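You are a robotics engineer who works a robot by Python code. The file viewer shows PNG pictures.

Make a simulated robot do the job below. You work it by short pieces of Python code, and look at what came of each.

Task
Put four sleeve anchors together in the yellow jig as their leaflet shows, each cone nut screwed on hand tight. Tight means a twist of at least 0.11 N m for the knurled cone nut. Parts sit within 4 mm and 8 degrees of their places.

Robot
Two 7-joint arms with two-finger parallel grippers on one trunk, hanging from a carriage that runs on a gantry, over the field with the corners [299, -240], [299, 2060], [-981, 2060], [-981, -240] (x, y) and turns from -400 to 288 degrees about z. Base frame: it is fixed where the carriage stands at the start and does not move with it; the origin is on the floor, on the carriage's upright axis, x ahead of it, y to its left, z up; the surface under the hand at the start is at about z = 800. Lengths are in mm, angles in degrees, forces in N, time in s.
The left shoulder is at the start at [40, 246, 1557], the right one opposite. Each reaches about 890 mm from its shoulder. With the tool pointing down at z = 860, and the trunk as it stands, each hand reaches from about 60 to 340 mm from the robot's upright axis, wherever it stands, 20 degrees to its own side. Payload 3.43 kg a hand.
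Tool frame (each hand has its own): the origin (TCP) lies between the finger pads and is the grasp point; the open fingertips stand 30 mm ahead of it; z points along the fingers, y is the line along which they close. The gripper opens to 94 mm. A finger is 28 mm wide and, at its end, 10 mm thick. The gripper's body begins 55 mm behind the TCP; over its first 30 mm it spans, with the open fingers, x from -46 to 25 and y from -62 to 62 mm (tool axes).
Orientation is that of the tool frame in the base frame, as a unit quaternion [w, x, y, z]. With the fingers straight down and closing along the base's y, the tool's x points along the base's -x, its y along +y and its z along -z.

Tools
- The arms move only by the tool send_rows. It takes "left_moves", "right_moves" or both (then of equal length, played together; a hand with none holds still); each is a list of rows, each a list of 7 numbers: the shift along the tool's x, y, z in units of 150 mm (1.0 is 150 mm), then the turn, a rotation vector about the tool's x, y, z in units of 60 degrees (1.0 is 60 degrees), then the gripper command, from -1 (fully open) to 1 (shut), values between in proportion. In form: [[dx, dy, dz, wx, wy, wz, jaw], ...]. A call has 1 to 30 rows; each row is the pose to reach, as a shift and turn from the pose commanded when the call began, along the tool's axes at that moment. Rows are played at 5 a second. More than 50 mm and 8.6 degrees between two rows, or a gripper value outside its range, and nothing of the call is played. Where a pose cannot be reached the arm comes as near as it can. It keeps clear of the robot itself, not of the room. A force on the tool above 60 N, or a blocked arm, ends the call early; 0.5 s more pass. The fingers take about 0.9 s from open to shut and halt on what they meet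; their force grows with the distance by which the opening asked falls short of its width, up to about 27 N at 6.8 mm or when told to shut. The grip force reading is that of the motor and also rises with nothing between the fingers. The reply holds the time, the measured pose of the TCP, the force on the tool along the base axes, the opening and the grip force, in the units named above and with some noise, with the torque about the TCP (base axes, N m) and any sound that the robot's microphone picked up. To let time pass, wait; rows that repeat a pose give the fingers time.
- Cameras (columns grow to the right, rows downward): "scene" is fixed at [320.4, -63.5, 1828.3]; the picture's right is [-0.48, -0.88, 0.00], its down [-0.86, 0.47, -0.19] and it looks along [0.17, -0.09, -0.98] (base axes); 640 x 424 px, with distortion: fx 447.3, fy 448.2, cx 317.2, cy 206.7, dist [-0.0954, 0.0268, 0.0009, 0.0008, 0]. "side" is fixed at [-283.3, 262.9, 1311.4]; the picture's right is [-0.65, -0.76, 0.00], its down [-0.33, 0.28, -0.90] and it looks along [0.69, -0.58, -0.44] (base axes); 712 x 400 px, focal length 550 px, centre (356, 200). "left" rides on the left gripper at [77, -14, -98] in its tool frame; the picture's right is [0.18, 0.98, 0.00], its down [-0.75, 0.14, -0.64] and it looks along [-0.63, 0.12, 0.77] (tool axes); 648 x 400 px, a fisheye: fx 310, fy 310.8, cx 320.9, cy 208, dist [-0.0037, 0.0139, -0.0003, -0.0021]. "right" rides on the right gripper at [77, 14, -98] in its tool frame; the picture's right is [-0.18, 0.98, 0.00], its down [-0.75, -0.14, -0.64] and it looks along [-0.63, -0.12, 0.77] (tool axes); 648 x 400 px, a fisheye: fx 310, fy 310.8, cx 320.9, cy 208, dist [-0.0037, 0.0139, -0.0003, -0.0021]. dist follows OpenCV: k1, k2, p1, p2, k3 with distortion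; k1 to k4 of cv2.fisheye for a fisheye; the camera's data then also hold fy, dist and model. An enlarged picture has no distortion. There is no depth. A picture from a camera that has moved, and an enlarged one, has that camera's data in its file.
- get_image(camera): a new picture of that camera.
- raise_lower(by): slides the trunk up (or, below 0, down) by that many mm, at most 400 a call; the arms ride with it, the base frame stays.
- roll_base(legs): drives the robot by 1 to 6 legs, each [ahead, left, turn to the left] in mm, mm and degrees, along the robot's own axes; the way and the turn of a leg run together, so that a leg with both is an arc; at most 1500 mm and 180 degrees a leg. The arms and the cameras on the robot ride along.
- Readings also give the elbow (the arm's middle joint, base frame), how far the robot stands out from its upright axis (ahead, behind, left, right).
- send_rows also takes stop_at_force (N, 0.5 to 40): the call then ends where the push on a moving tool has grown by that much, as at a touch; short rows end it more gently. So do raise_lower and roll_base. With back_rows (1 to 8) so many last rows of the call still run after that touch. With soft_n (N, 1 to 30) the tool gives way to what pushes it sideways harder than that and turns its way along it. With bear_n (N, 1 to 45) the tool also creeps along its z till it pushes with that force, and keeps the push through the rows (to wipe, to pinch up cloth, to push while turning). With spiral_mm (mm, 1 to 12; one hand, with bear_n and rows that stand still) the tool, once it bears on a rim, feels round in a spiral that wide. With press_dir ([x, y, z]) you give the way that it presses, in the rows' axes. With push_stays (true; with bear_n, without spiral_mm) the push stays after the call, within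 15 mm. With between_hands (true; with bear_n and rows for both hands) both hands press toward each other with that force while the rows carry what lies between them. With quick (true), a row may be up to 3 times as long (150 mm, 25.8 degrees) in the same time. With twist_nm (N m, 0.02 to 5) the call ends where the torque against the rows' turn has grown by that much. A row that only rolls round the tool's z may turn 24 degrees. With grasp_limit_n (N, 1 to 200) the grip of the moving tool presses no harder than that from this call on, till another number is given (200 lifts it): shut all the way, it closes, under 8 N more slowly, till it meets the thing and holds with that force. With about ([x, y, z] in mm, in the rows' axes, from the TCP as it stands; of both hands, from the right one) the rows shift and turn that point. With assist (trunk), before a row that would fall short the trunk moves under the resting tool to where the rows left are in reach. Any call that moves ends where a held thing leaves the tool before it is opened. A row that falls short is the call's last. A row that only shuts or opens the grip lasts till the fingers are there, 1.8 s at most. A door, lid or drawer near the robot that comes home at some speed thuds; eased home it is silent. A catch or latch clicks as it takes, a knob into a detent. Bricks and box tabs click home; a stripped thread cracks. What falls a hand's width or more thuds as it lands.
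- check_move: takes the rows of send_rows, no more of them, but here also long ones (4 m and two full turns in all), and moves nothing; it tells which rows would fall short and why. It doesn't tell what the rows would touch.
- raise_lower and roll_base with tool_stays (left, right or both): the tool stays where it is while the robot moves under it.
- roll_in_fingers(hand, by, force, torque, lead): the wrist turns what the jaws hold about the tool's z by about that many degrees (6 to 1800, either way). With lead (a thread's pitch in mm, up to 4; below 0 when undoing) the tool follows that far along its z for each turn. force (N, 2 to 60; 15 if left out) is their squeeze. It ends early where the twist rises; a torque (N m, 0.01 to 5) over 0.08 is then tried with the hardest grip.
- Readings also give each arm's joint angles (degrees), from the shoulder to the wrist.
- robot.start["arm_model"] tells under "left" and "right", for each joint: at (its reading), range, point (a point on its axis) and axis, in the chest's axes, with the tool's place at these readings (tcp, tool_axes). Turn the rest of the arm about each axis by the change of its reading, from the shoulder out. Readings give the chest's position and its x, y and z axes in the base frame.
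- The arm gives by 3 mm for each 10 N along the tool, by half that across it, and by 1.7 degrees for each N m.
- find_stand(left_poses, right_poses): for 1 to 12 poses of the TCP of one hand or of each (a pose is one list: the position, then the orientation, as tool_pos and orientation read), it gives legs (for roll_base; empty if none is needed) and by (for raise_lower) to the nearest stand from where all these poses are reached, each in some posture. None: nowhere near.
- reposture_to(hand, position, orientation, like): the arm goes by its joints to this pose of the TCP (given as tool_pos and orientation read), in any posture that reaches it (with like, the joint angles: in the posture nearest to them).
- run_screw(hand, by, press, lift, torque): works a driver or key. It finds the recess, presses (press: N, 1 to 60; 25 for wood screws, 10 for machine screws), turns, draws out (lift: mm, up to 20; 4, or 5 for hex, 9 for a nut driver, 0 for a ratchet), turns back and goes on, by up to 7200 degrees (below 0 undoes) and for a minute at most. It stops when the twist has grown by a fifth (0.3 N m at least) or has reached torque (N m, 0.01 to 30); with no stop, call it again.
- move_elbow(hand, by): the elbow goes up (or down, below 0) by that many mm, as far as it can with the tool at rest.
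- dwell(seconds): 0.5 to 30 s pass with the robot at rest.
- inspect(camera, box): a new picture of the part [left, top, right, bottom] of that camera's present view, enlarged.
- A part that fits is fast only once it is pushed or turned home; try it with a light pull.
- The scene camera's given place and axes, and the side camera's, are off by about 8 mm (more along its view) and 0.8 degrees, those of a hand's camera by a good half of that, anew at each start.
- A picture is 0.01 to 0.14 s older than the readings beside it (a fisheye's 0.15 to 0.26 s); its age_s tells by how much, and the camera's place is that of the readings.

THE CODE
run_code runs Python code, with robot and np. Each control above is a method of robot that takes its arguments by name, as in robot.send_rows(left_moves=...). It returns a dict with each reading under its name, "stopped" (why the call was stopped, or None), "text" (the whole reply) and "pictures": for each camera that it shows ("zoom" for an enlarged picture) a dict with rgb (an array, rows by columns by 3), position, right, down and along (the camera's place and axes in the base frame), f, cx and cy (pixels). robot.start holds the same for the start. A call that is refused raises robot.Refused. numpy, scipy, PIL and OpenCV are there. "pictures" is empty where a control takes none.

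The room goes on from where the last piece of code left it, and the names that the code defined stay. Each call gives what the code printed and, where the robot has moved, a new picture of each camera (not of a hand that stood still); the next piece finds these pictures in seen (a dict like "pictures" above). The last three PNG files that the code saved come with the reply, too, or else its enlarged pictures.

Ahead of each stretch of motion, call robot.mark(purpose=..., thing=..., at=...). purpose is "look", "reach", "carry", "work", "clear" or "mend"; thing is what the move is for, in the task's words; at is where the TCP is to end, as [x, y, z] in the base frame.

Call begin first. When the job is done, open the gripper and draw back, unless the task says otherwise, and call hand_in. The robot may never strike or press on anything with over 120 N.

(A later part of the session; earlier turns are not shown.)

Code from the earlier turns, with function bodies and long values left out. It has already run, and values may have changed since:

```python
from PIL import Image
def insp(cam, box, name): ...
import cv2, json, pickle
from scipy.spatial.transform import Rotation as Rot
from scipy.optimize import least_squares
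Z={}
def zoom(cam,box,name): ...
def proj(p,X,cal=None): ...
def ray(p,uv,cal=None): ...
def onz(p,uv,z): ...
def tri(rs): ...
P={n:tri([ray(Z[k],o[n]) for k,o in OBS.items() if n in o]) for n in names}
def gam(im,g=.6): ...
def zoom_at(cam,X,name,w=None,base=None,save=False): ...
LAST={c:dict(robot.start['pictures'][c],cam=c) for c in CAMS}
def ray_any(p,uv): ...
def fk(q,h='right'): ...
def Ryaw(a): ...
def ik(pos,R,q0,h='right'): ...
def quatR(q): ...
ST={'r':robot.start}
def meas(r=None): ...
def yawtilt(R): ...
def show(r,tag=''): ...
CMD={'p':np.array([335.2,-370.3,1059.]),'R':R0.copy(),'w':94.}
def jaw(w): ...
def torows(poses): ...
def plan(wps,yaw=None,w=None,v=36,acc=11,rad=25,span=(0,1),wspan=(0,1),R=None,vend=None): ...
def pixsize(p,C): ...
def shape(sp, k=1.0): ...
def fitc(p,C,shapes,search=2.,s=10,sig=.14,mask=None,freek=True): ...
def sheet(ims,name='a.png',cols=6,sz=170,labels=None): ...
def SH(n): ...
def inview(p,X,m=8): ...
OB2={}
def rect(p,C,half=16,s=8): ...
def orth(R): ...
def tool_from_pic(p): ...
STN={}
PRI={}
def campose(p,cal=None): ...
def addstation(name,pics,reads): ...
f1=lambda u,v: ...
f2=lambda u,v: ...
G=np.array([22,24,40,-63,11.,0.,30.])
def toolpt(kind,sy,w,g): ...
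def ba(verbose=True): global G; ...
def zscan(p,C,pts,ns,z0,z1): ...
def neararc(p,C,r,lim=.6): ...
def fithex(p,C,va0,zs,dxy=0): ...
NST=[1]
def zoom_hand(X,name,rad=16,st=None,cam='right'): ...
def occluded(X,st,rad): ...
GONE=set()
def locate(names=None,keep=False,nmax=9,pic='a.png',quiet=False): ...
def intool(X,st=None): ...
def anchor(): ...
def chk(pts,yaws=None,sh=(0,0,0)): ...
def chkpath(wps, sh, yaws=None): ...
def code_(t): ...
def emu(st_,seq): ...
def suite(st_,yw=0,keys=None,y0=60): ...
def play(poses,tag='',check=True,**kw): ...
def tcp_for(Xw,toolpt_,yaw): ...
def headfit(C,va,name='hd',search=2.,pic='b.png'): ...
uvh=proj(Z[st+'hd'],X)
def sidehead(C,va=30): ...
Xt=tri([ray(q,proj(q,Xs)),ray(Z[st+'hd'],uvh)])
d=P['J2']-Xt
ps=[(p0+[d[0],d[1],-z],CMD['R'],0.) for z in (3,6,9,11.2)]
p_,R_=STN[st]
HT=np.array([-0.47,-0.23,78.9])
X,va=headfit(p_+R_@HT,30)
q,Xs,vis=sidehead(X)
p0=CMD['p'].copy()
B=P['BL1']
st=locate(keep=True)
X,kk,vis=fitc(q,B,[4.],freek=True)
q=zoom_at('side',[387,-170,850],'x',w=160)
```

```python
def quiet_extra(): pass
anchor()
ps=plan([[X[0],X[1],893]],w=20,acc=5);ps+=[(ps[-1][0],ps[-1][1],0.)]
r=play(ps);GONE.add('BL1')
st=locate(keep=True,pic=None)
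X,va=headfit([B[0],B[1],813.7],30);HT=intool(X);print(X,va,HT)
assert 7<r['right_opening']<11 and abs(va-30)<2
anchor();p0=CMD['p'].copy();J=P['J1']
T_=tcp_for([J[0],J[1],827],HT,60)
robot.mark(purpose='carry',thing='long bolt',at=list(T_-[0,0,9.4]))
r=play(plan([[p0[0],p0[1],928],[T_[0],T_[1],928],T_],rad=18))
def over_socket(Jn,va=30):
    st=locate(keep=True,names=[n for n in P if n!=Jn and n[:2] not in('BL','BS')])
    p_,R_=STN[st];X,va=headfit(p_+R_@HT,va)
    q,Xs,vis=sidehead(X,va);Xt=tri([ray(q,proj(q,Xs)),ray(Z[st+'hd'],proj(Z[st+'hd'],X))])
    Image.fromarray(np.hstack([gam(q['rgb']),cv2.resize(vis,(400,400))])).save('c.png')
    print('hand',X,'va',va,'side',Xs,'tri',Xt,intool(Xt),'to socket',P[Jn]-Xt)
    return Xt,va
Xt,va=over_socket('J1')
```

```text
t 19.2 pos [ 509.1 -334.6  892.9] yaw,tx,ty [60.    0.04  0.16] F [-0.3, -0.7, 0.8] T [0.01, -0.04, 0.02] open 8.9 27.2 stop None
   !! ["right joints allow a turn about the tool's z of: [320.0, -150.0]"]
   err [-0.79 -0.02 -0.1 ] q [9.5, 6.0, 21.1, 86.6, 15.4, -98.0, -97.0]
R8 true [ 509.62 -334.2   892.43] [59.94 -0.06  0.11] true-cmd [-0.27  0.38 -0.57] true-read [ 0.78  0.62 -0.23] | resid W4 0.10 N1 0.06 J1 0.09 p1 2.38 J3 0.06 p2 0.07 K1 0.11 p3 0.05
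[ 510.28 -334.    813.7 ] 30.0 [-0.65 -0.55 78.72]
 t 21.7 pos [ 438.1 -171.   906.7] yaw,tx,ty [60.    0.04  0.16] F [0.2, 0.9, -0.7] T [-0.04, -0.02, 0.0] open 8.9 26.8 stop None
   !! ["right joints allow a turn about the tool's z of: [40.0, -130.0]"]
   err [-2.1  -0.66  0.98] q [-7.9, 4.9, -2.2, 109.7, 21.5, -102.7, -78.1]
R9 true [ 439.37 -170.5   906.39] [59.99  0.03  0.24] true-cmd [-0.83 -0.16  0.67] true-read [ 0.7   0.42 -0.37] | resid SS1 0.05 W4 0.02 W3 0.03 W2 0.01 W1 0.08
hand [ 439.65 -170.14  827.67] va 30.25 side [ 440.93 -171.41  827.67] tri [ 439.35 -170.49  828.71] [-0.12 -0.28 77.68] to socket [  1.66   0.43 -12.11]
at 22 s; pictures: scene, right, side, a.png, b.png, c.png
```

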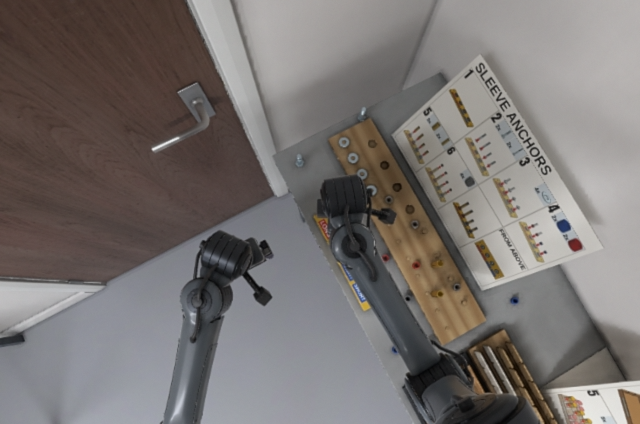

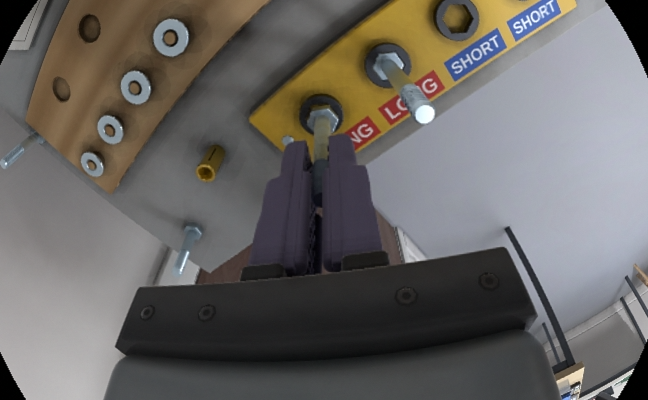

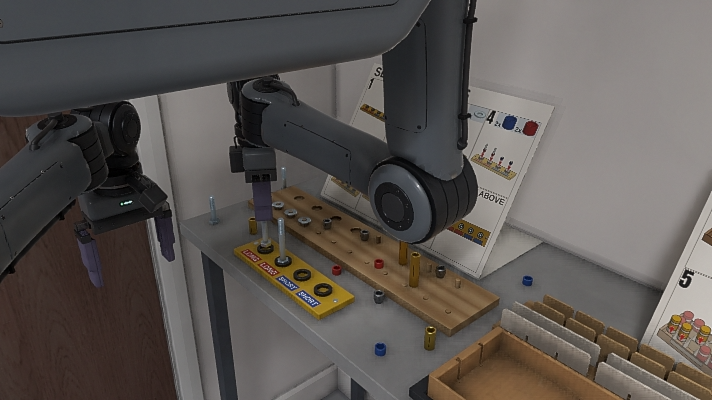

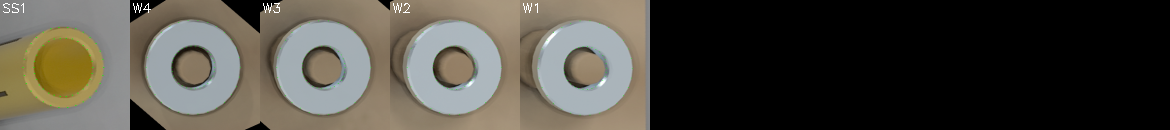

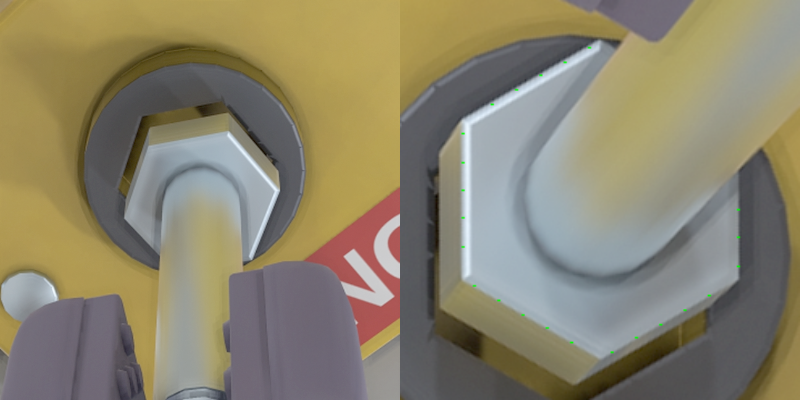

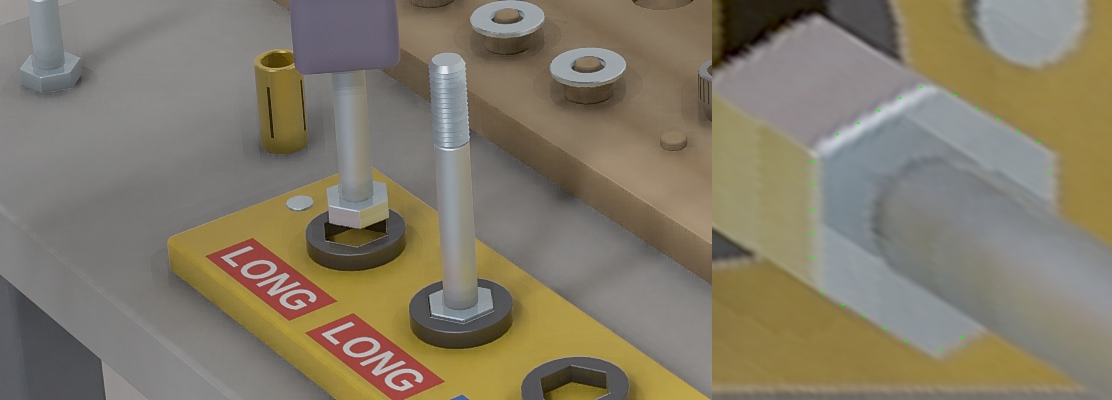

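```python
FILLED={'J2'};GONE.discard('J2')
_SH=SH
def SH(n): return [14.5] if n in FILLED else _SH(n)
def locate(names=None,keep=False,nmax=9,pic='a.png',quiet=False,force=(),skip=()):
    NST[0]+=1;st='R%d'%NST[0]
    g=robot.get_image(camera='right')['pictures']['right'];LAST['right']=dict(g,cam='right')
    addstation(st,[LAST['right']],[meas()])
    cand=[]
    for n in (names or P):
        if n in GONE or n in skip or n[:2] in('BL','BS') or n[0]=='T': continue
        u,v=proj(LAST['right'],P[n]);r_=SH(n)[0]
        if n not in force and (not inview(LAST['right'],P[n],r_*.5) or np.hypot(u-321,v-208)>310 or occluded(P[n],st,r_)): continue
        cand.append((np.linalg.norm(P[n]-STN[st][0])*(1.6 if n[0] in 'Kp' else 1),n))
    ns=[n for _,n in sorted(cand)[:nmax]];ims=[];ob={}
    for n in ns:
        k=st+n;q=zoom_hand(P[n],k,SH(n)[0]+7,st)
        X,kk,vis=fitc(q,P[n],[14.5] if n in force and n[0]=='J' else SH(n),search=2.5,freek=False,s=8);ob[n]=(k,proj(q,X));ims.append(vis)
    p0,Rr0,m=PRI[st]
    def res(d):
        STN[st]=(p0+d[:3],Rot.from_rotvec(d[3:]*.01).as_matrix()@Rr0)
        r=[d*np.sqrt(m)/np.array([.7,.7,.7,.12,.12,.12])]
        for n,(k,uv) in ob.items(): r.append((onz(Z[k],uv,P[n][2])-P[n])[:2]/(.2 if n[0] in 'Kp' else .1))
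        return np.concatenate(r)
    s=least_squares(res,np.zeros(6),loss='soft_l1',f_scale=1);s=least_squares(res,s.x,loss='cauchy',f_scale=2);res(s.x)
    e={n:(onz(Z[k],uv,P[n][2])-P[n])[:2] for n,(k,uv) in ob.items()}
    sdv=np.sqrt(np.diag(np.linalg.inv(s.jac.T@s.jac)))[:3]
    if not quiet: print(st,'true',STN[st][0],'+-',sdv,np.round(yawtilt(STN[st][1]),2),'true-cmd',STN[st][0]-CMD['p'],'| resid',' '.join('%s %.2f'%(n,np.linalg.norm(v)) for n,v in e.items()))
    if keep:
        for n,(k,uv) in ob.items():
            if np.linalg.norm(e[n])<.5: OB2[k]={n:uv}
    else: PRI.pop(st)
    if pic and ims: sheet(ims,pic,cols=9,sz=130,labels=ns)
    ST['st']=st
    return st
def drop_station(st):
    PRI.pop(st,None)
    for k in [k for k in OB2 if Z[k].get('st')==st]: OB2.pop(k)
drop_station(st)
def over_socket(Jn,va=30):
    st=locate(keep=True,force=[Jn])
    p_,R_=STN[st];X,va=headfit(p_+R_@HT,va)
    q,Xs,vis=sidehead(X,va);Xt=tri([ray(q,proj(q,Xs)),ray(Z[st+'hd'],proj(Z[st+'hd'],X))])
    Image.fromarray(np.hstack([gam(q['rgb']),cv2.resize(vis,(400,400))])).save('c.png')
    print('hand',X,'va',va,'side',Xs,'tri',Xt,intool(Xt),'to socket',P[Jn]-Xt)
    return Xt,va
Xt,va=over_socket('J1')
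```

```text
R10 true [ 439.47 -170.47  906.2 ] +- [0.08 0.09 0.1 ] [59.97  0.02  0.22] true-cmd [-0.73 -0.13  0.47] | resid J1 0.02 J2 0.04 SS1 0.04 W4 0.08 J3 0.03 W3 0.02 W2 0.01 W1 0.08
hand [ 439.78 -170.13  827.47] va 30.25 side [ 441.2  -171.57  827.47] tri [ 439.43 -170.53  828.65] [-0.05 -0.26 77.55] to socket [  1.58   0.48 -12.05]
at 22 s; pictures: a.png, b.png, c.png
```

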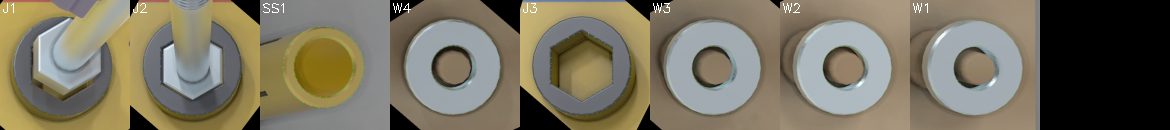

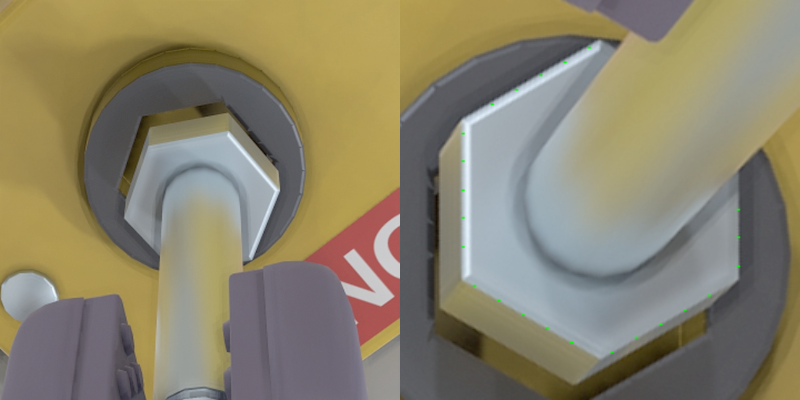

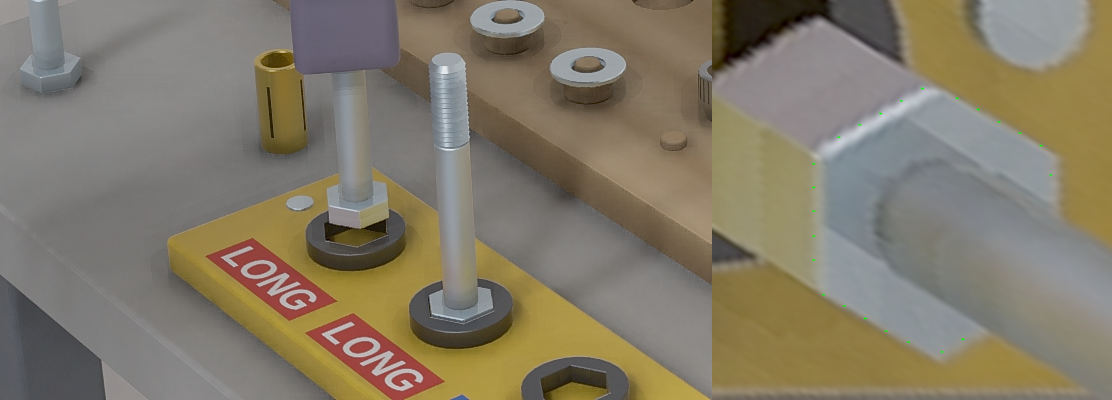

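```python
import re
def play(poses,tag='',check=True,**kw):
    rows=torows(poses)
    if check:
        t=robot.check_move(right_moves=rows)['text']
        if 'short' in t: raise Exception('NOT PLAYED: '+t)
    r=robot.send_rows(right_moves=rows,**kw)
    show(r,tag)
    extra=[l for l in r['text'].split('\n') if not l.startswith(('time','left_','right_','trunk travel','robot x','stands out','chest','right joints allow'))]
    if extra: print('   !!',extra)
    if r['stopped'] or 'out of reach' in r['text']:
        CMD['p']=meas(r)[0]; CMD['R']=poses[-1][1]
    else:
        CMD['p'],CMD['R'],CMD['w']=poses[-1]
    return r
def seat_bolt(Jn,Xt,dyaw=0):
    anchor();d=P[Jn]-Xt;p0=CMD['p'].copy();dz=Xt[2]-(P[Jn][2]+1.0)
    robot.mark(purpose='carry',thing='bolt',at=list(p0+[d[0],d[1],-dz]))
    Rr=Rot.from_euler('z',dyaw,degrees=True).as_matrix()@CMD['R']
    ps=[(p0+[d[0],d[1],-z],Rr,0.) for z in (2,4.5,dz-3,dz)]
    r=play(ps,stop_at_force=4)
    Xt,va=over_socket(Jn)
    return r,Xt
HT=intool(Xt)
r,Xt=seat_bolt('J1',Xt)
```

```text
t 23.4 pos [ 440.6 -171.4  894.8] yaw,tx,ty [60.    0.04  0.16] F [-0.4, -0.9, 0.7] T [0.0, 0.03, 0.0] open 8.9 27.1 stop stopped in row 4 (right hand): the force on the tool changed by as much as was asked; the commanded pose now lies on the row's line, as far along as the tool got
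   !! ["stopped in row 4 (right hand): the force on the tool changed by as much as was asked; the commanded pose now lies on the row's line, as far along as the tool got"]
R11 true [ 441.42 -170.23  894.98] +- [0.07 0.08 0.09] [59.99  0.01  0.18] true-cmd [0.82 1.17 0.18] | resid J1 0.04 J2 0.05 SS1 0.07 W4 0.09 J3 0.05 W3 0.06 W2 0.03 W1 0.07
hand [ 441.42 -170.26  817.43] va 30.25 side [ 441.56 -170.28  817.43] tri [ 441.43 -170.25  817.48] [-0.1  -0.24 77.5 ] to socket [-0.43  0.19 -0.89]
at 23 s; pictures: scene, right, side, a.png, b.png, c.png
```

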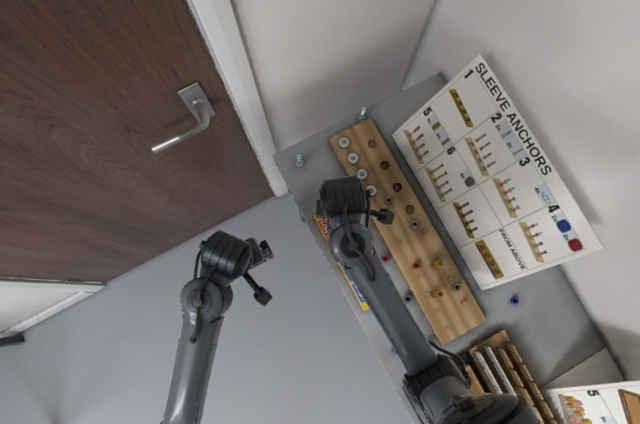

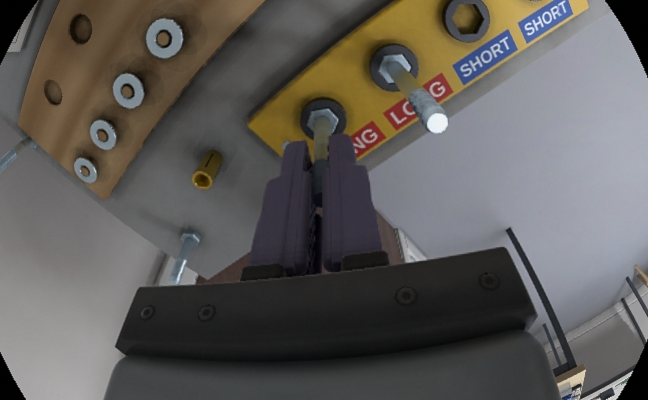

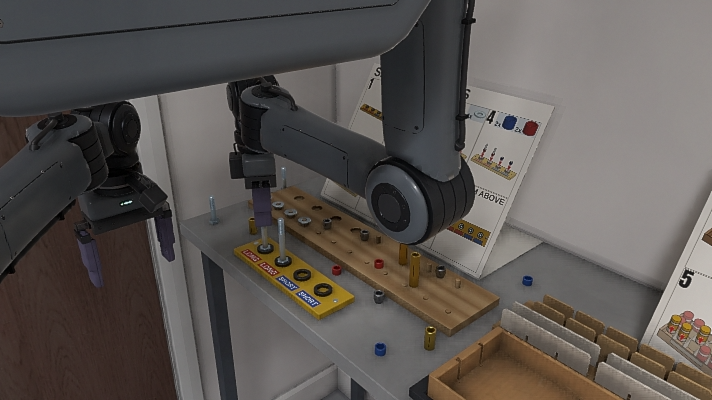

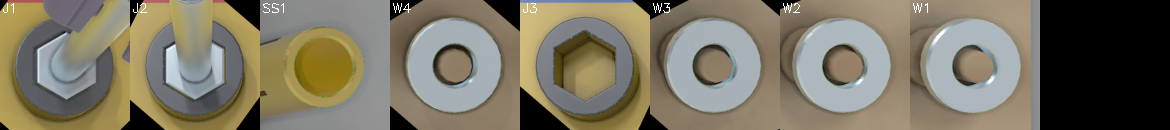

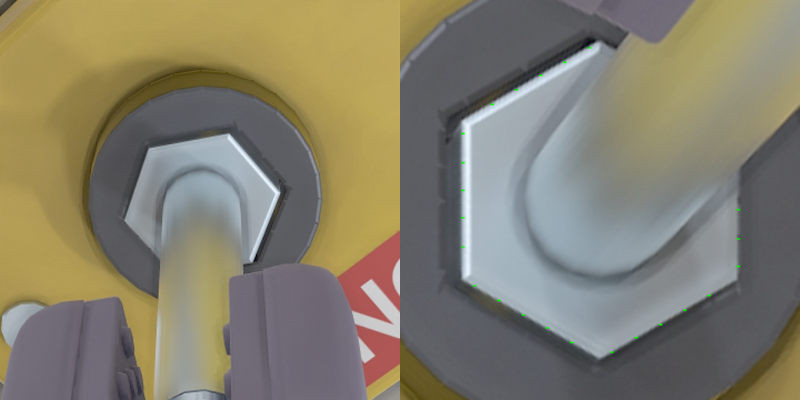

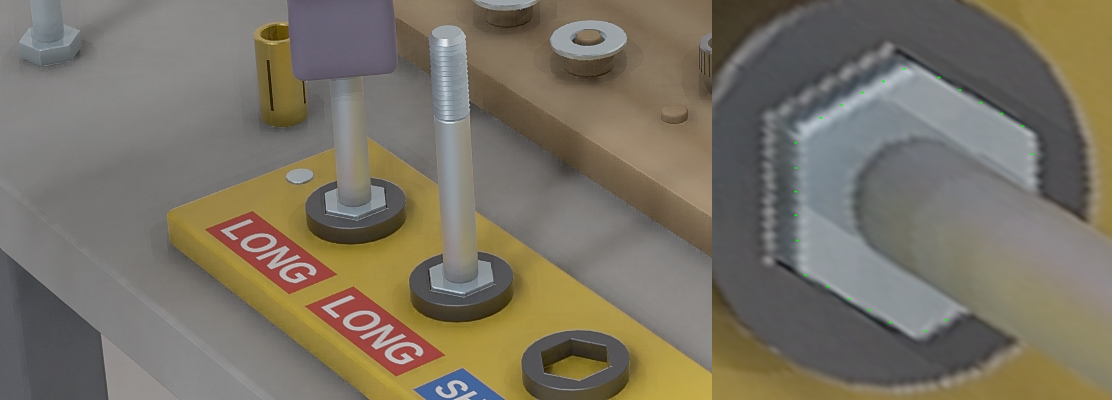

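```python
def plan(wps,yaw=None,w=None,v=36,acc=11,rad=25,span=(0,1),wspan=(0,1),R=None,tail=(4,2,.7)):
    pts=[CMD['p']]+[np.array(a,float) for a in wps]
    dense=[pts[0]]
    for i in range(1,len(pts)-1):
        a,b,c=pts[i-1],pts[i],pts[i+1]
        la,lc=np.linalg.norm(b-a),np.linalg.norm(c-b)
        ri=rad[i-1] if np.ndim(rad) else rad
        ra=min(ri,la*(.5 if i>1 else .9));rc=min(ri,lc*(.5 if i<len(pts)-2 else .9))
        s_,e_=b+(a-b)/la*ra,b+(c-b)/lc*rc
        for t in np.linspace(0,1,15): dense.append((1-t)**2*s_+2*t*(1-t)*b+t*t*e_)
    dense.append(pts[-1]);dense=np.array(dense)
    S=np.concatenate([[0],np.cumsum(np.linalg.norm(np.diff(dense,axis=0),axis=1)+1e-9)]);L=S[-1]
    Rt=R if R is not None else (CMD['R'] if yaw is None else Ryaw(yaw))
    rv=Rot.from_matrix(CMD['R'].T@Rt).as_rotvec();ang=np.degrees(np.linalg.norm(rv))
    wt=CMD['w'] if w is None else w
    tl=np.array(tail if L>40 else (),float)
    for n in range(1,31-len(tl)):
        st=np.concatenate([np.minimum(v,np.minimum(acc*(np.arange(n)+.7),acc*.7*(np.arange(n)[::-1]+(1. if len(tl) else .6)))),tl])
        if st.sum()<L: continue
        ss=np.cumsum(st)/st.sum()
        fr=np.clip((ss-span[0])/(span[1]-span[0]),0,1)
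        if np.max(np.diff(np.concatenate([[0],fr])))*ang<8.3: break
    else: raise Exception('too long')
    fw=np.clip((ss-wspan[0])/(wspan[1]-wspan[0]),0,1)
    return [(np.array([np.interp(s*L,S,dense[:,k]) for k in range(3)]),CMD['R']@Rot.from_rotvec(rv*f).as_matrix(),CMD['w']+(wt-CMD['w'])*g) for s,f,g in zip(ss,fr,fw)]
def release(w,thing):
    robot.mark(purpose='clear',thing=thing,at=list(CMD['p']))
    return play([(CMD['p'],CMD['R'],w)],check=False)
for s_ in ['R2','R5']: drop_station(s_) if s_=='R5' else None
FILLED.add('J1')
anchor();p0=CMD['p'].copy();CMD['w']=0.
release(30,'long bolt')
B=P['BS1']
robot.mark(purpose='reach',thing='short bolt',at=[B[0],B[1],858])
r=play(plan([[p0[0],p0[1],942],[B[0],B[1],930],[B[0],B[1],866]],yaw=60-17.3,rad=[14,35],span=(.15,.8)))
st=locate(keep=True)
q=zoom_hand(B,st+'BS1',10,st);X,kk,vis=fitc(q,B,[4.],freek=True);print('tip',X,kk,intool(X),B)
Xh,va=headfit([X[0],X[1],805.7],12.7);print(Xh,va)
```

```text
t 24.1 pos [ 441.2 -171.2  894.5] yaw,tx,ty [60.    0.08  0.31] F [-1.0, -0.3, 0.1] T [0.0, -0.01, 0.02] open 30.0 0.1 stop None
 t 27.0 pos [ 610.9 -162.5  867.1] yaw,tx,ty [42.71  0.15 -0.07] F [0.1, 0.4, -0.4] T [-0.06, -0.03, -0.02] open 30.0 0.0 stop None
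R12 true [ 611.48 -162.12  866.63] +- [0.22 0.25 0.45] [42.68  0.09 -0.06] true-cmd [ 0.41 -0.86  0.63] | resid W1 0.02
tip [ 610.75 -162.63  856.17] 0.9703643915251965 [ 0.91  0.12 10.46] [ 611.08 -161.25  856.17]
[ 611.28 -162.52  805.7 ] 11.7
at 27 s; pictures: scene, right, side, a.png, b.png
```

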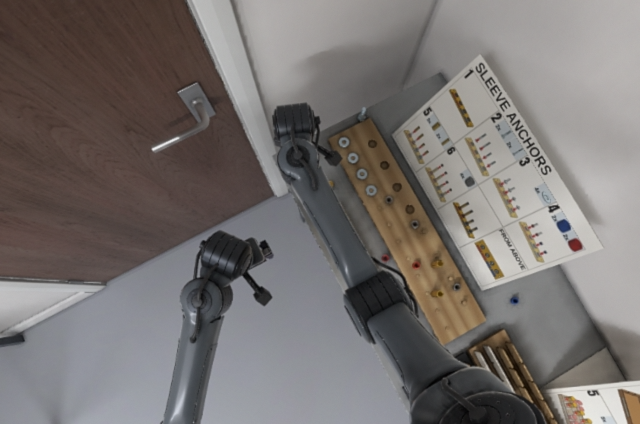

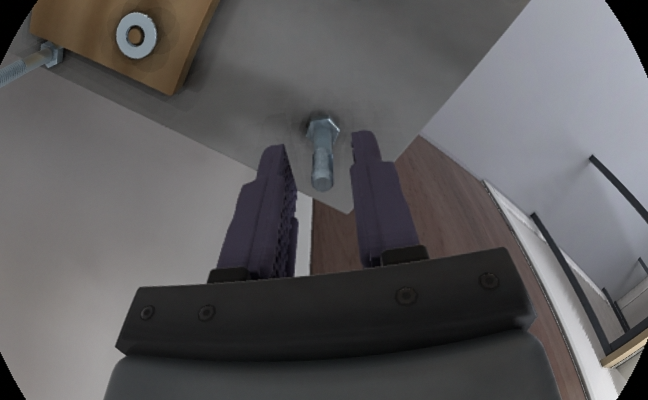

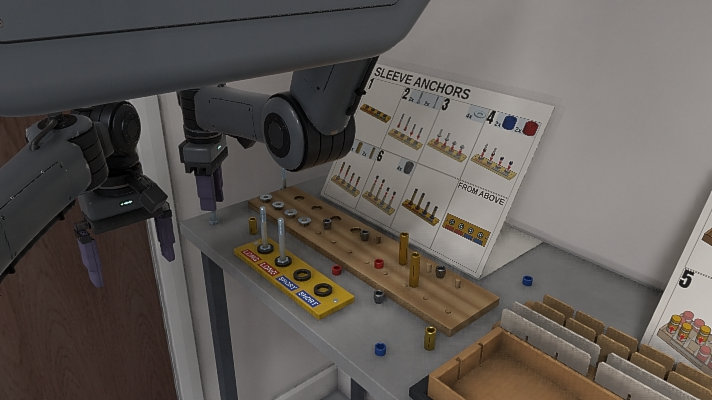

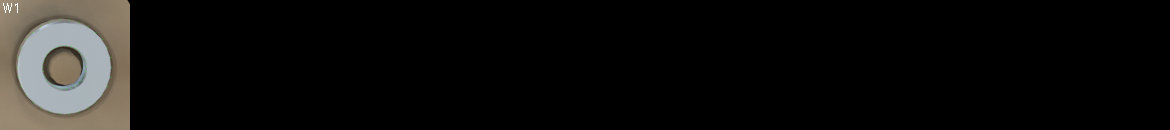

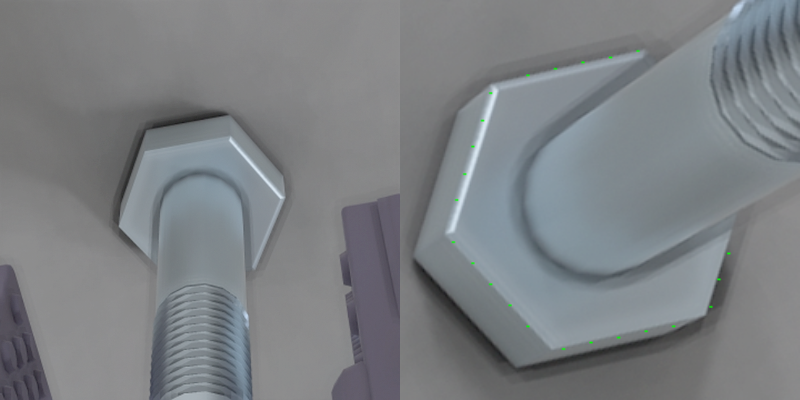

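```python
q=Z[st+'hd'];d=Xh[:2]-campose(q)[0][:2];d/=np.linalg.norm(d);n=np.array([-d[1],d[0]])
mk=lambda pts:~((pts@d>0)&(np.abs(pts@n)<6.5))
for va_ in (11,12,13,14):
    X2,kk,vis=fitc(q,Xh,[('hex',17,va_)],search=.5,mask=mk,freek=True);print(va_,X2,kk)
qq=Z['R10hd'];X2,kk,vis2=fitc(qq,[439.43,-170.53,828.65],[('hex',17,30)],search=.5,mask=mk,freek=True);print('long',X2,kk)
X2,kk,vis=fitc(Z[st+'W1'],P['W1'],SH('W1'),freek=True);print('W1',kk)
q=zoom_at('side',[611,-161,830],'x');im=gam(q['rgb']).copy();p_,R_=STN[st]
for kind in('near','far'):
    for sy in(1,-1):
        u,v=proj(q,p_+R_@toolpt(kind,sy,30,G));cv2.circle(im,(int(u),int(v)),2,(0,255,0),-1)
Image.fromarray(cv2.resize(im[50:350,200:520],None,fx=3,fy=3)).save('c.png')
print(LAST['right']['position'],tool_from_pic(LAST['right'])[0],LAST['right']['age_s'])
```

```text
11 [ 611.24 -162.53  805.7 ] 0.9906663865794676
12 [ 611.23 -162.52  805.7 ] 0.9890902343454828
13 [ 611.21 -162.52  805.7 ] 0.9874024569865681
14 [ 611.18 -162.52  805.7 ] 0.9869190900834535
long [ 439.46 -170.52  828.65] 0.9984863319178987
W1 0.9847447854546968
[ 545.6 -204.4  964.3] [ 611.57 -162.7   866.36] 0.239
at 27 s; pictures: c.png
```

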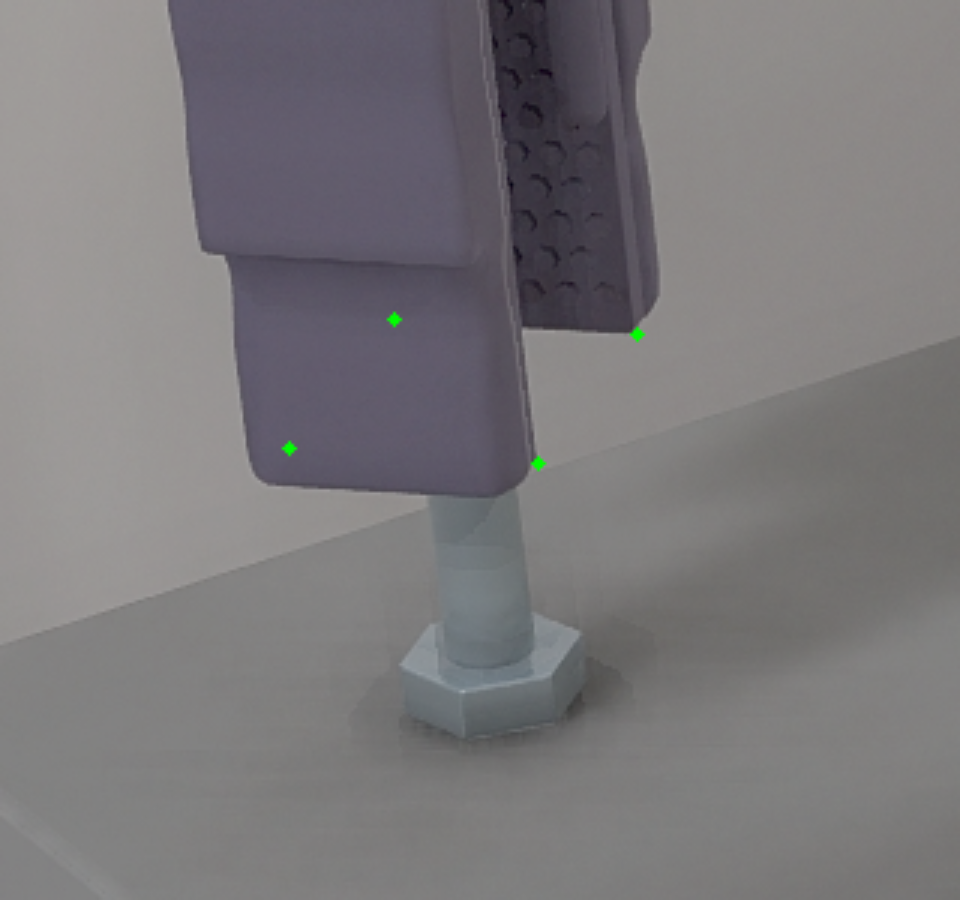

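```python
drop_station(st)
def locate(names=None,keep=False,nmax=9,pic='a.png',quiet=False,force=(),skip=(),sz=2.):
    NST[0]+=1;st='R%d'%NST[0]
    g=robot.get_image(camera='right')['pictures']['right'];LAST['right']=dict(g,cam='right')
    addstation(st,[LAST['right']],[meas()])
    cand=[]
    for n in (names or P):
        if n in GONE or n in skip or n[:2] in('BL','BS') or n[0]=='T': continue
        u,v=proj(LAST['right'],P[n]);r_=SH(n)[0]
        if n not in force and (not inview(LAST['right'],P[n],r_*.5) or np.hypot(u-321,v-208)>310 or occluded(P[n],st,r_)): continue
        cand.append((np.linalg.norm(P[n]-STN[st][0])*(1.6 if n[0] in 'Kp' else 1),n))
    ns=[n for _,n in sorted(cand)[:nmax]];ims=[];ob={}
    for n in ns:
        k=st+n;q=zoom_hand(P[n],k,SH(n)[0]+7,st);big=n[0] in 'JW'
        X,kk,vis=fitc(q,P[n],[14.5] if n in force and n[0]=='J' else SH(n),search=2.5,freek=big,s=8)
        ob[n]=(k,proj(q,X),kk/(campose(q)[0][2]-P[n][2]) if big else None);ims.append(vis)
    p0,Rr0,m=PRI[st]
    def res(d):
        STN[st]=(p0+d[:3],Rot.from_rotvec(d[3:]*.01).as_matrix()@Rr0)
        r=[d*np.sqrt(m)/np.array([.8,.8,sz,.12,.12,.12])]
        for n,(k,uv,kk) in ob.items():
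            r.append((onz(Z[k],uv,P[n][2])-P[n])[:2]/(.2 if n[0] in 'Kp' else .1))
            if kk: r.append([(kk*(campose(Z[k])[0][2]-P[n][2])-.998)/.004])
        return np.concatenate(r)
    s=least_squares(res,np.zeros(6),loss='soft_l1',f_scale=1);s=least_squares(res,s.x,loss='cauchy',f_scale=2);res(s.x)
    e={n:(onz(Z[k],uv,P[n][2])-P[n])[:2] for n,(k,uv,kk) in ob.items()}
    sdv=np.sqrt(np.diag(np.linalg.inv(s.jac.T@s.jac)))[:3]
    if not quiet: print(st,'true',STN[st][0],'+-',sdv,np.round(yawtilt(STN[st][1]),2),'true-cmd',STN[st][0]-CMD['p'],'| resid',' '.join('%s %.2f'%(n,np.linalg.norm(v)) for n,v in e.items()))
    if keep:
        for n,(k,uv,kk) in ob.items():
            if np.linalg.norm(e[n])<.5: OB2[k]={n:uv}
    else: PRI.pop(st)
    if pic and ims: sheet(ims,pic,cols=9,sz=130,labels=ns)
    ST['st']=st
    return st
ps=plan([CMD['p']+[0.2,0.2,-7.7]],w=20,acc=5);ps+=[(ps[-1][0],ps[-1][1],0.)]
r=play(ps);GONE.add('BS1')
st=locate(pic=None,sz=.8)
X,va=headfit([B[0],B[1],805.6],12.7);HT=intool(X);print(X,va,HT)
assert 7<r['right_opening']<11
```

```text
t 28.4 pos [ 611.7 -162.2  858.5] yaw,tx,ty [42.71  0.15 -0.07] F [-0.8, -0.8, 0.5] T [0.0, 0.02, -0.05] open 8.7 26.9 stop None
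R13 true [ 610.84 -161.14  858.61] +- [0.23 0.28 0.46] [42.73  0.14 -0.01] true-cmd [-0.44 -0.09  0.31] | resid W1 0.02
[ 609.04 -162.31  805.6 ] 12.7 [ 2.21  0.27 53.01]
at 28 s; pictures: scene, right, side, b.png
```

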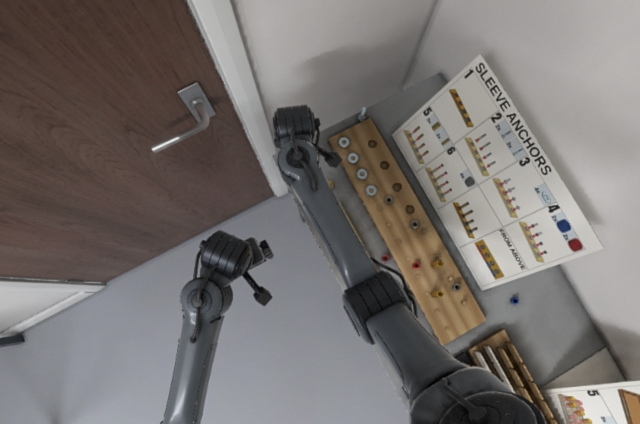

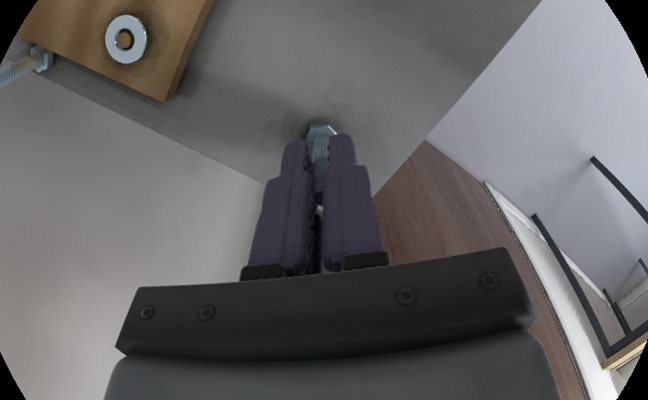

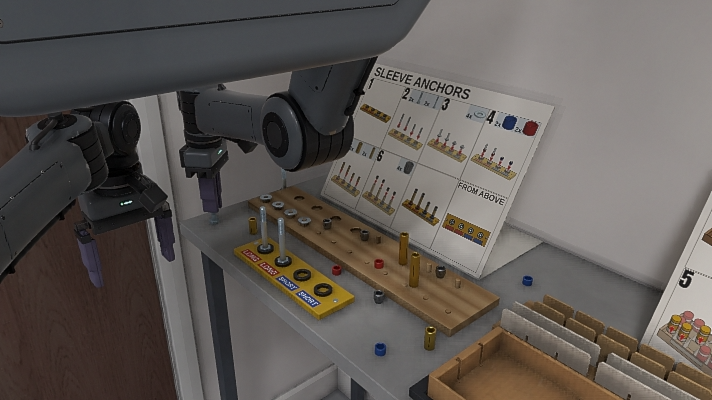

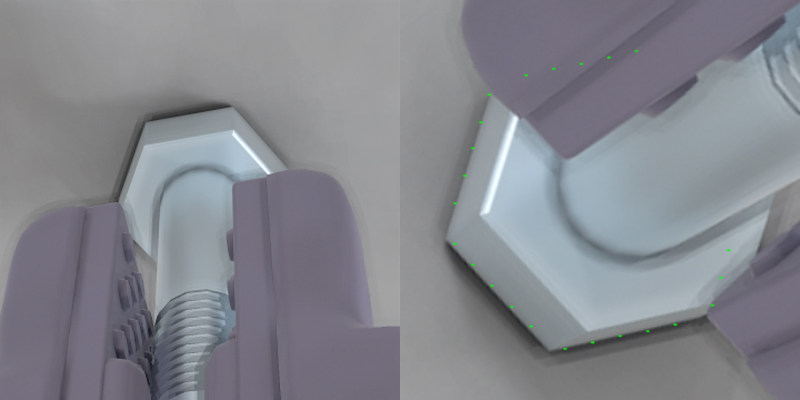

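```python
def headfit(C,va,name='hd',search=1.,pic='b.png',lim=-1.5):
    st=ST['st'];q=zoom_hand(C,st+name,20,st)
    d=np.array(C[:2])-campose(q)[0][:2];d/=np.linalg.norm(d)
    mk=lambda pts:(pts@d<lim)
    X,kk,vis=fitc(q,C,[('hex',17,va)],search=search,mask=mk,freek=False)
    if pic: Image.fromarray(np.hstack([gam(cv2.resize(q['rgb'],(400,400))),cv2.resize(vis,(400,400))])).save(pic)
    return X,va
X,va=headfit([611.1,-161.2,805.6],12.7,pic='b0.png');HT=intool(X);print(X,va,HT)
assert np.abs(HT[:2]).max()<1.2
anchor();p0=CMD['p'].copy();J=P['J3']
T_=tcp_for([J[0],J[1],827],HT,60)
robot.mark(purpose='carry',thing='short bolt',at=list(T_-[0,0,9.4]))
r=play(plan([[p0[0],p0[1],902],[500,-232,905],[372,-232,905],[T_[0],T_[1],900],T_],yaw=60,rad=[22,50,35,10],span=(.05,.6)))
Xt,va=over_socket('J3')
```

```text
[ 611.22 -161.1   805.6 ] 12.7 [-0.21 -0.32 53.01]
 t 31.9 pos [ 332.7 -170.6  880.3] yaw,tx,ty [60.26  0.16 -0.04] F [-0.7, -0.1, -0.1] T [0.01, 0.01, 0.0] open 8.5 26.7 stop None
R14 true [ 333.41 -170.16  882.22] +- [0.08 0.12 0.15] [60.19  0.21  0.01] true-cmd [0.62 0.05 2.21] | resid J3 0.06 J4 0.12 R1 0.05 J1 0.16 N1 0.12 K2 0.26 W4 0.01 p3 0.01 SS1 2.32
hand [ 333.7  -169.91  829.21] va 30 side [ 331.19 -168.16  829.21] tri [ 333.88 -169.56  827.56] [-0.58 -0.22 54.66] to socket [ -0.71  -0.62 -10.95]
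at 32 s; pictures: scene, right, side, a.png, b.png, c.png
```

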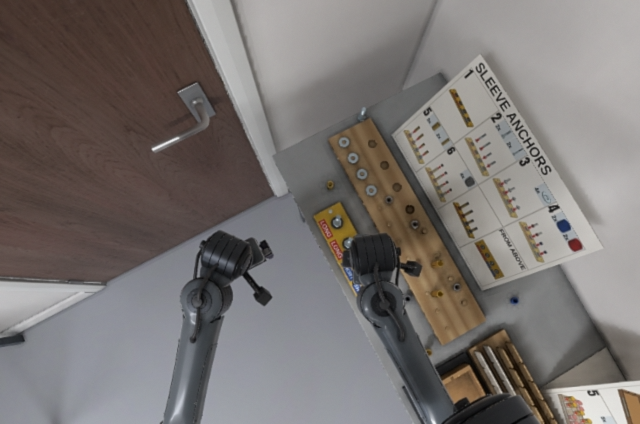

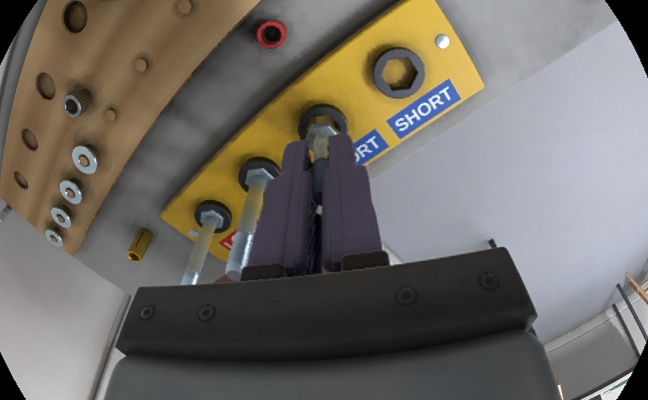

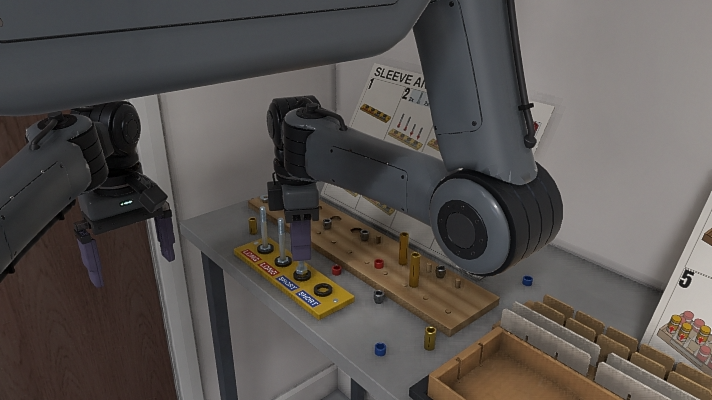

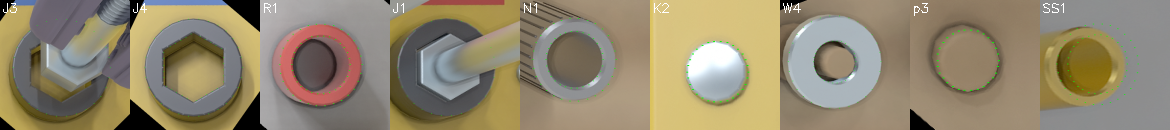

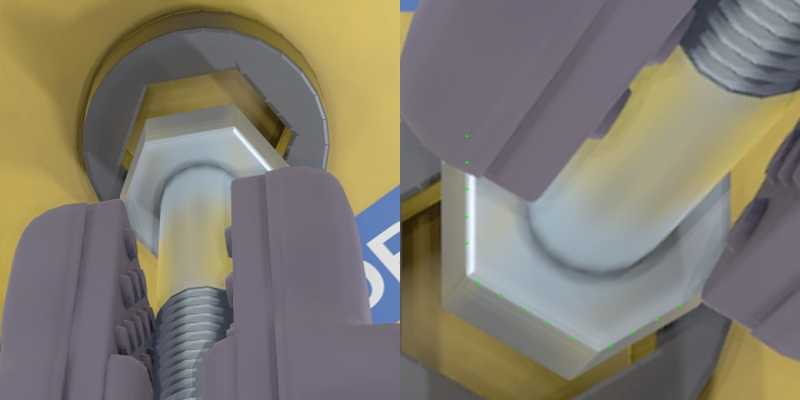

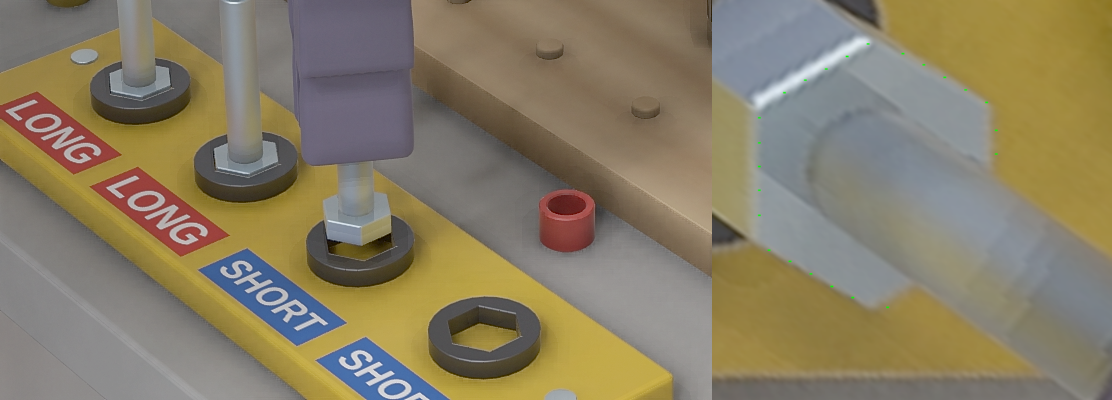

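```python
st=ST['st'];drop_station(st)
Xh=STN[st][0]+STN[st][1]@HT;Xh[:2]=[333.7,-169.91]
def side_fix(Xh,zguess,va=30):
    q,Xs,vis=sidehead([Xh[0],Xh[1],zguess],va)
    c,d=ray(q,proj(q,Xs));t=((Xh[:2]-c[:2])@d[:2])/(d[:2]@d[:2]);Xq=c+t*d
    Image.fromarray(np.hstack([gam(q['rgb']),cv2.resize(vis,(400,400))])).save('c.png')
    return Xq
Xq=side_fix(Xh,827.1);print(Xh,Xq,P['J3'],CMD['p'])
```

```text
[ 333.7  -169.91  829.21] [ 333.66 -169.96  826.66] [ 333.17 -170.18  816.61] [ 332.79 -170.21  880.01]
at 32 s; pictures: c.png
```

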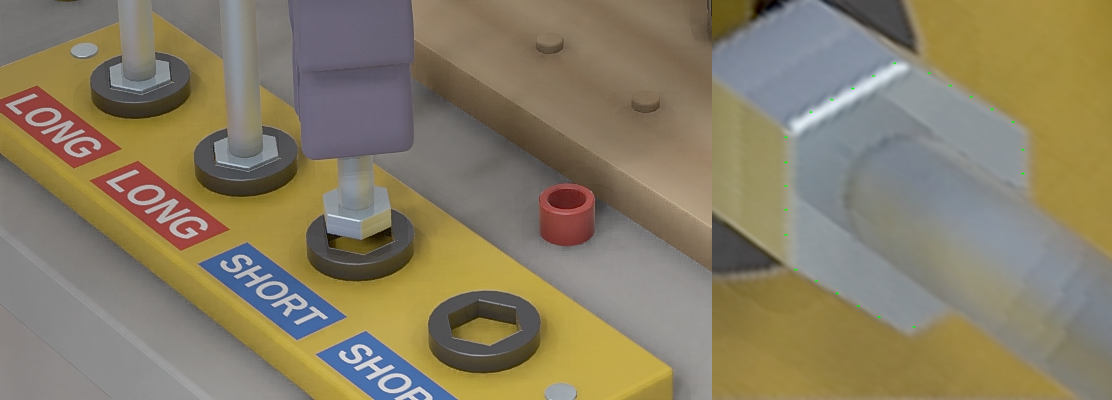

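```python
def over_socket(Jn,va=30):
    st=locate(keep=False,force=[Jn])
    p_,R_=STN[st];X,va=headfit(p_+R_@HT,va)
    Xq=side_fix(X,min(X[2],CMD['p'][2]-HT[2]+.3),va)
    print('hand',X,'side',Xq,'to socket',P[Jn]-X,P[Jn]-Xq)
    return np.array([(X[0]+Xq[0])/2,(X[1]+Xq[1])/2,Xq[2]]),va
def seat_bolt(Jn,Xt,dyaw=0,gain=.85):
    d=(P[Jn]-Xt)*gain;p0=CMD['p'].copy();dz=Xt[2]-(P[Jn][2]+.9)
    robot.mark(purpose='carry',thing='short bolt',at=list(p0+[d[0],d[1],-dz]))
    Rr=Rot.from_euler('z',dyaw,degrees=True).as_matrix()@CMD['R']
    ps=[(p0+[d[0],d[1],-z],Rr,0.) for z in (1.5,3.5,dz-3,dz-1,dz)]
    r=play(ps,stop_at_force=4)
    Xt,va=over_socket(Jn)
    return r,Xt
r,Xt=seat_bolt('J3',Xq)
```

```text
t 33.4 pos [ 332.  -171.2  870.6] yaw,tx,ty [60.26  0.16 -0.04] F [0.4, 0.1, -1.0] T [0.0, -0.05, -0.03] open 8.5 27.4 stop None
R15 true [ 332.89 -170.87  871.1 ] +- [0.08 0.1  0.14] [60.19  0.25 -0.02] true-cmd [ 0.53 -0.47  0.24] | resid J3 2.61 J4 0.08 R1 0.02 J1 0.09 K2 0.15 N1 0.15 W4 0.02 p3 0.01 SS1 0.05
hand [ 333.19 -170.62  818.1 ] side [ 333.19 -170.62  818.3 ] to socket [-0.03  0.44 -1.48] [-0.03  0.44 -1.68]
at 33 s; pictures: scene, right, side, a.png, b.png, c.png
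```

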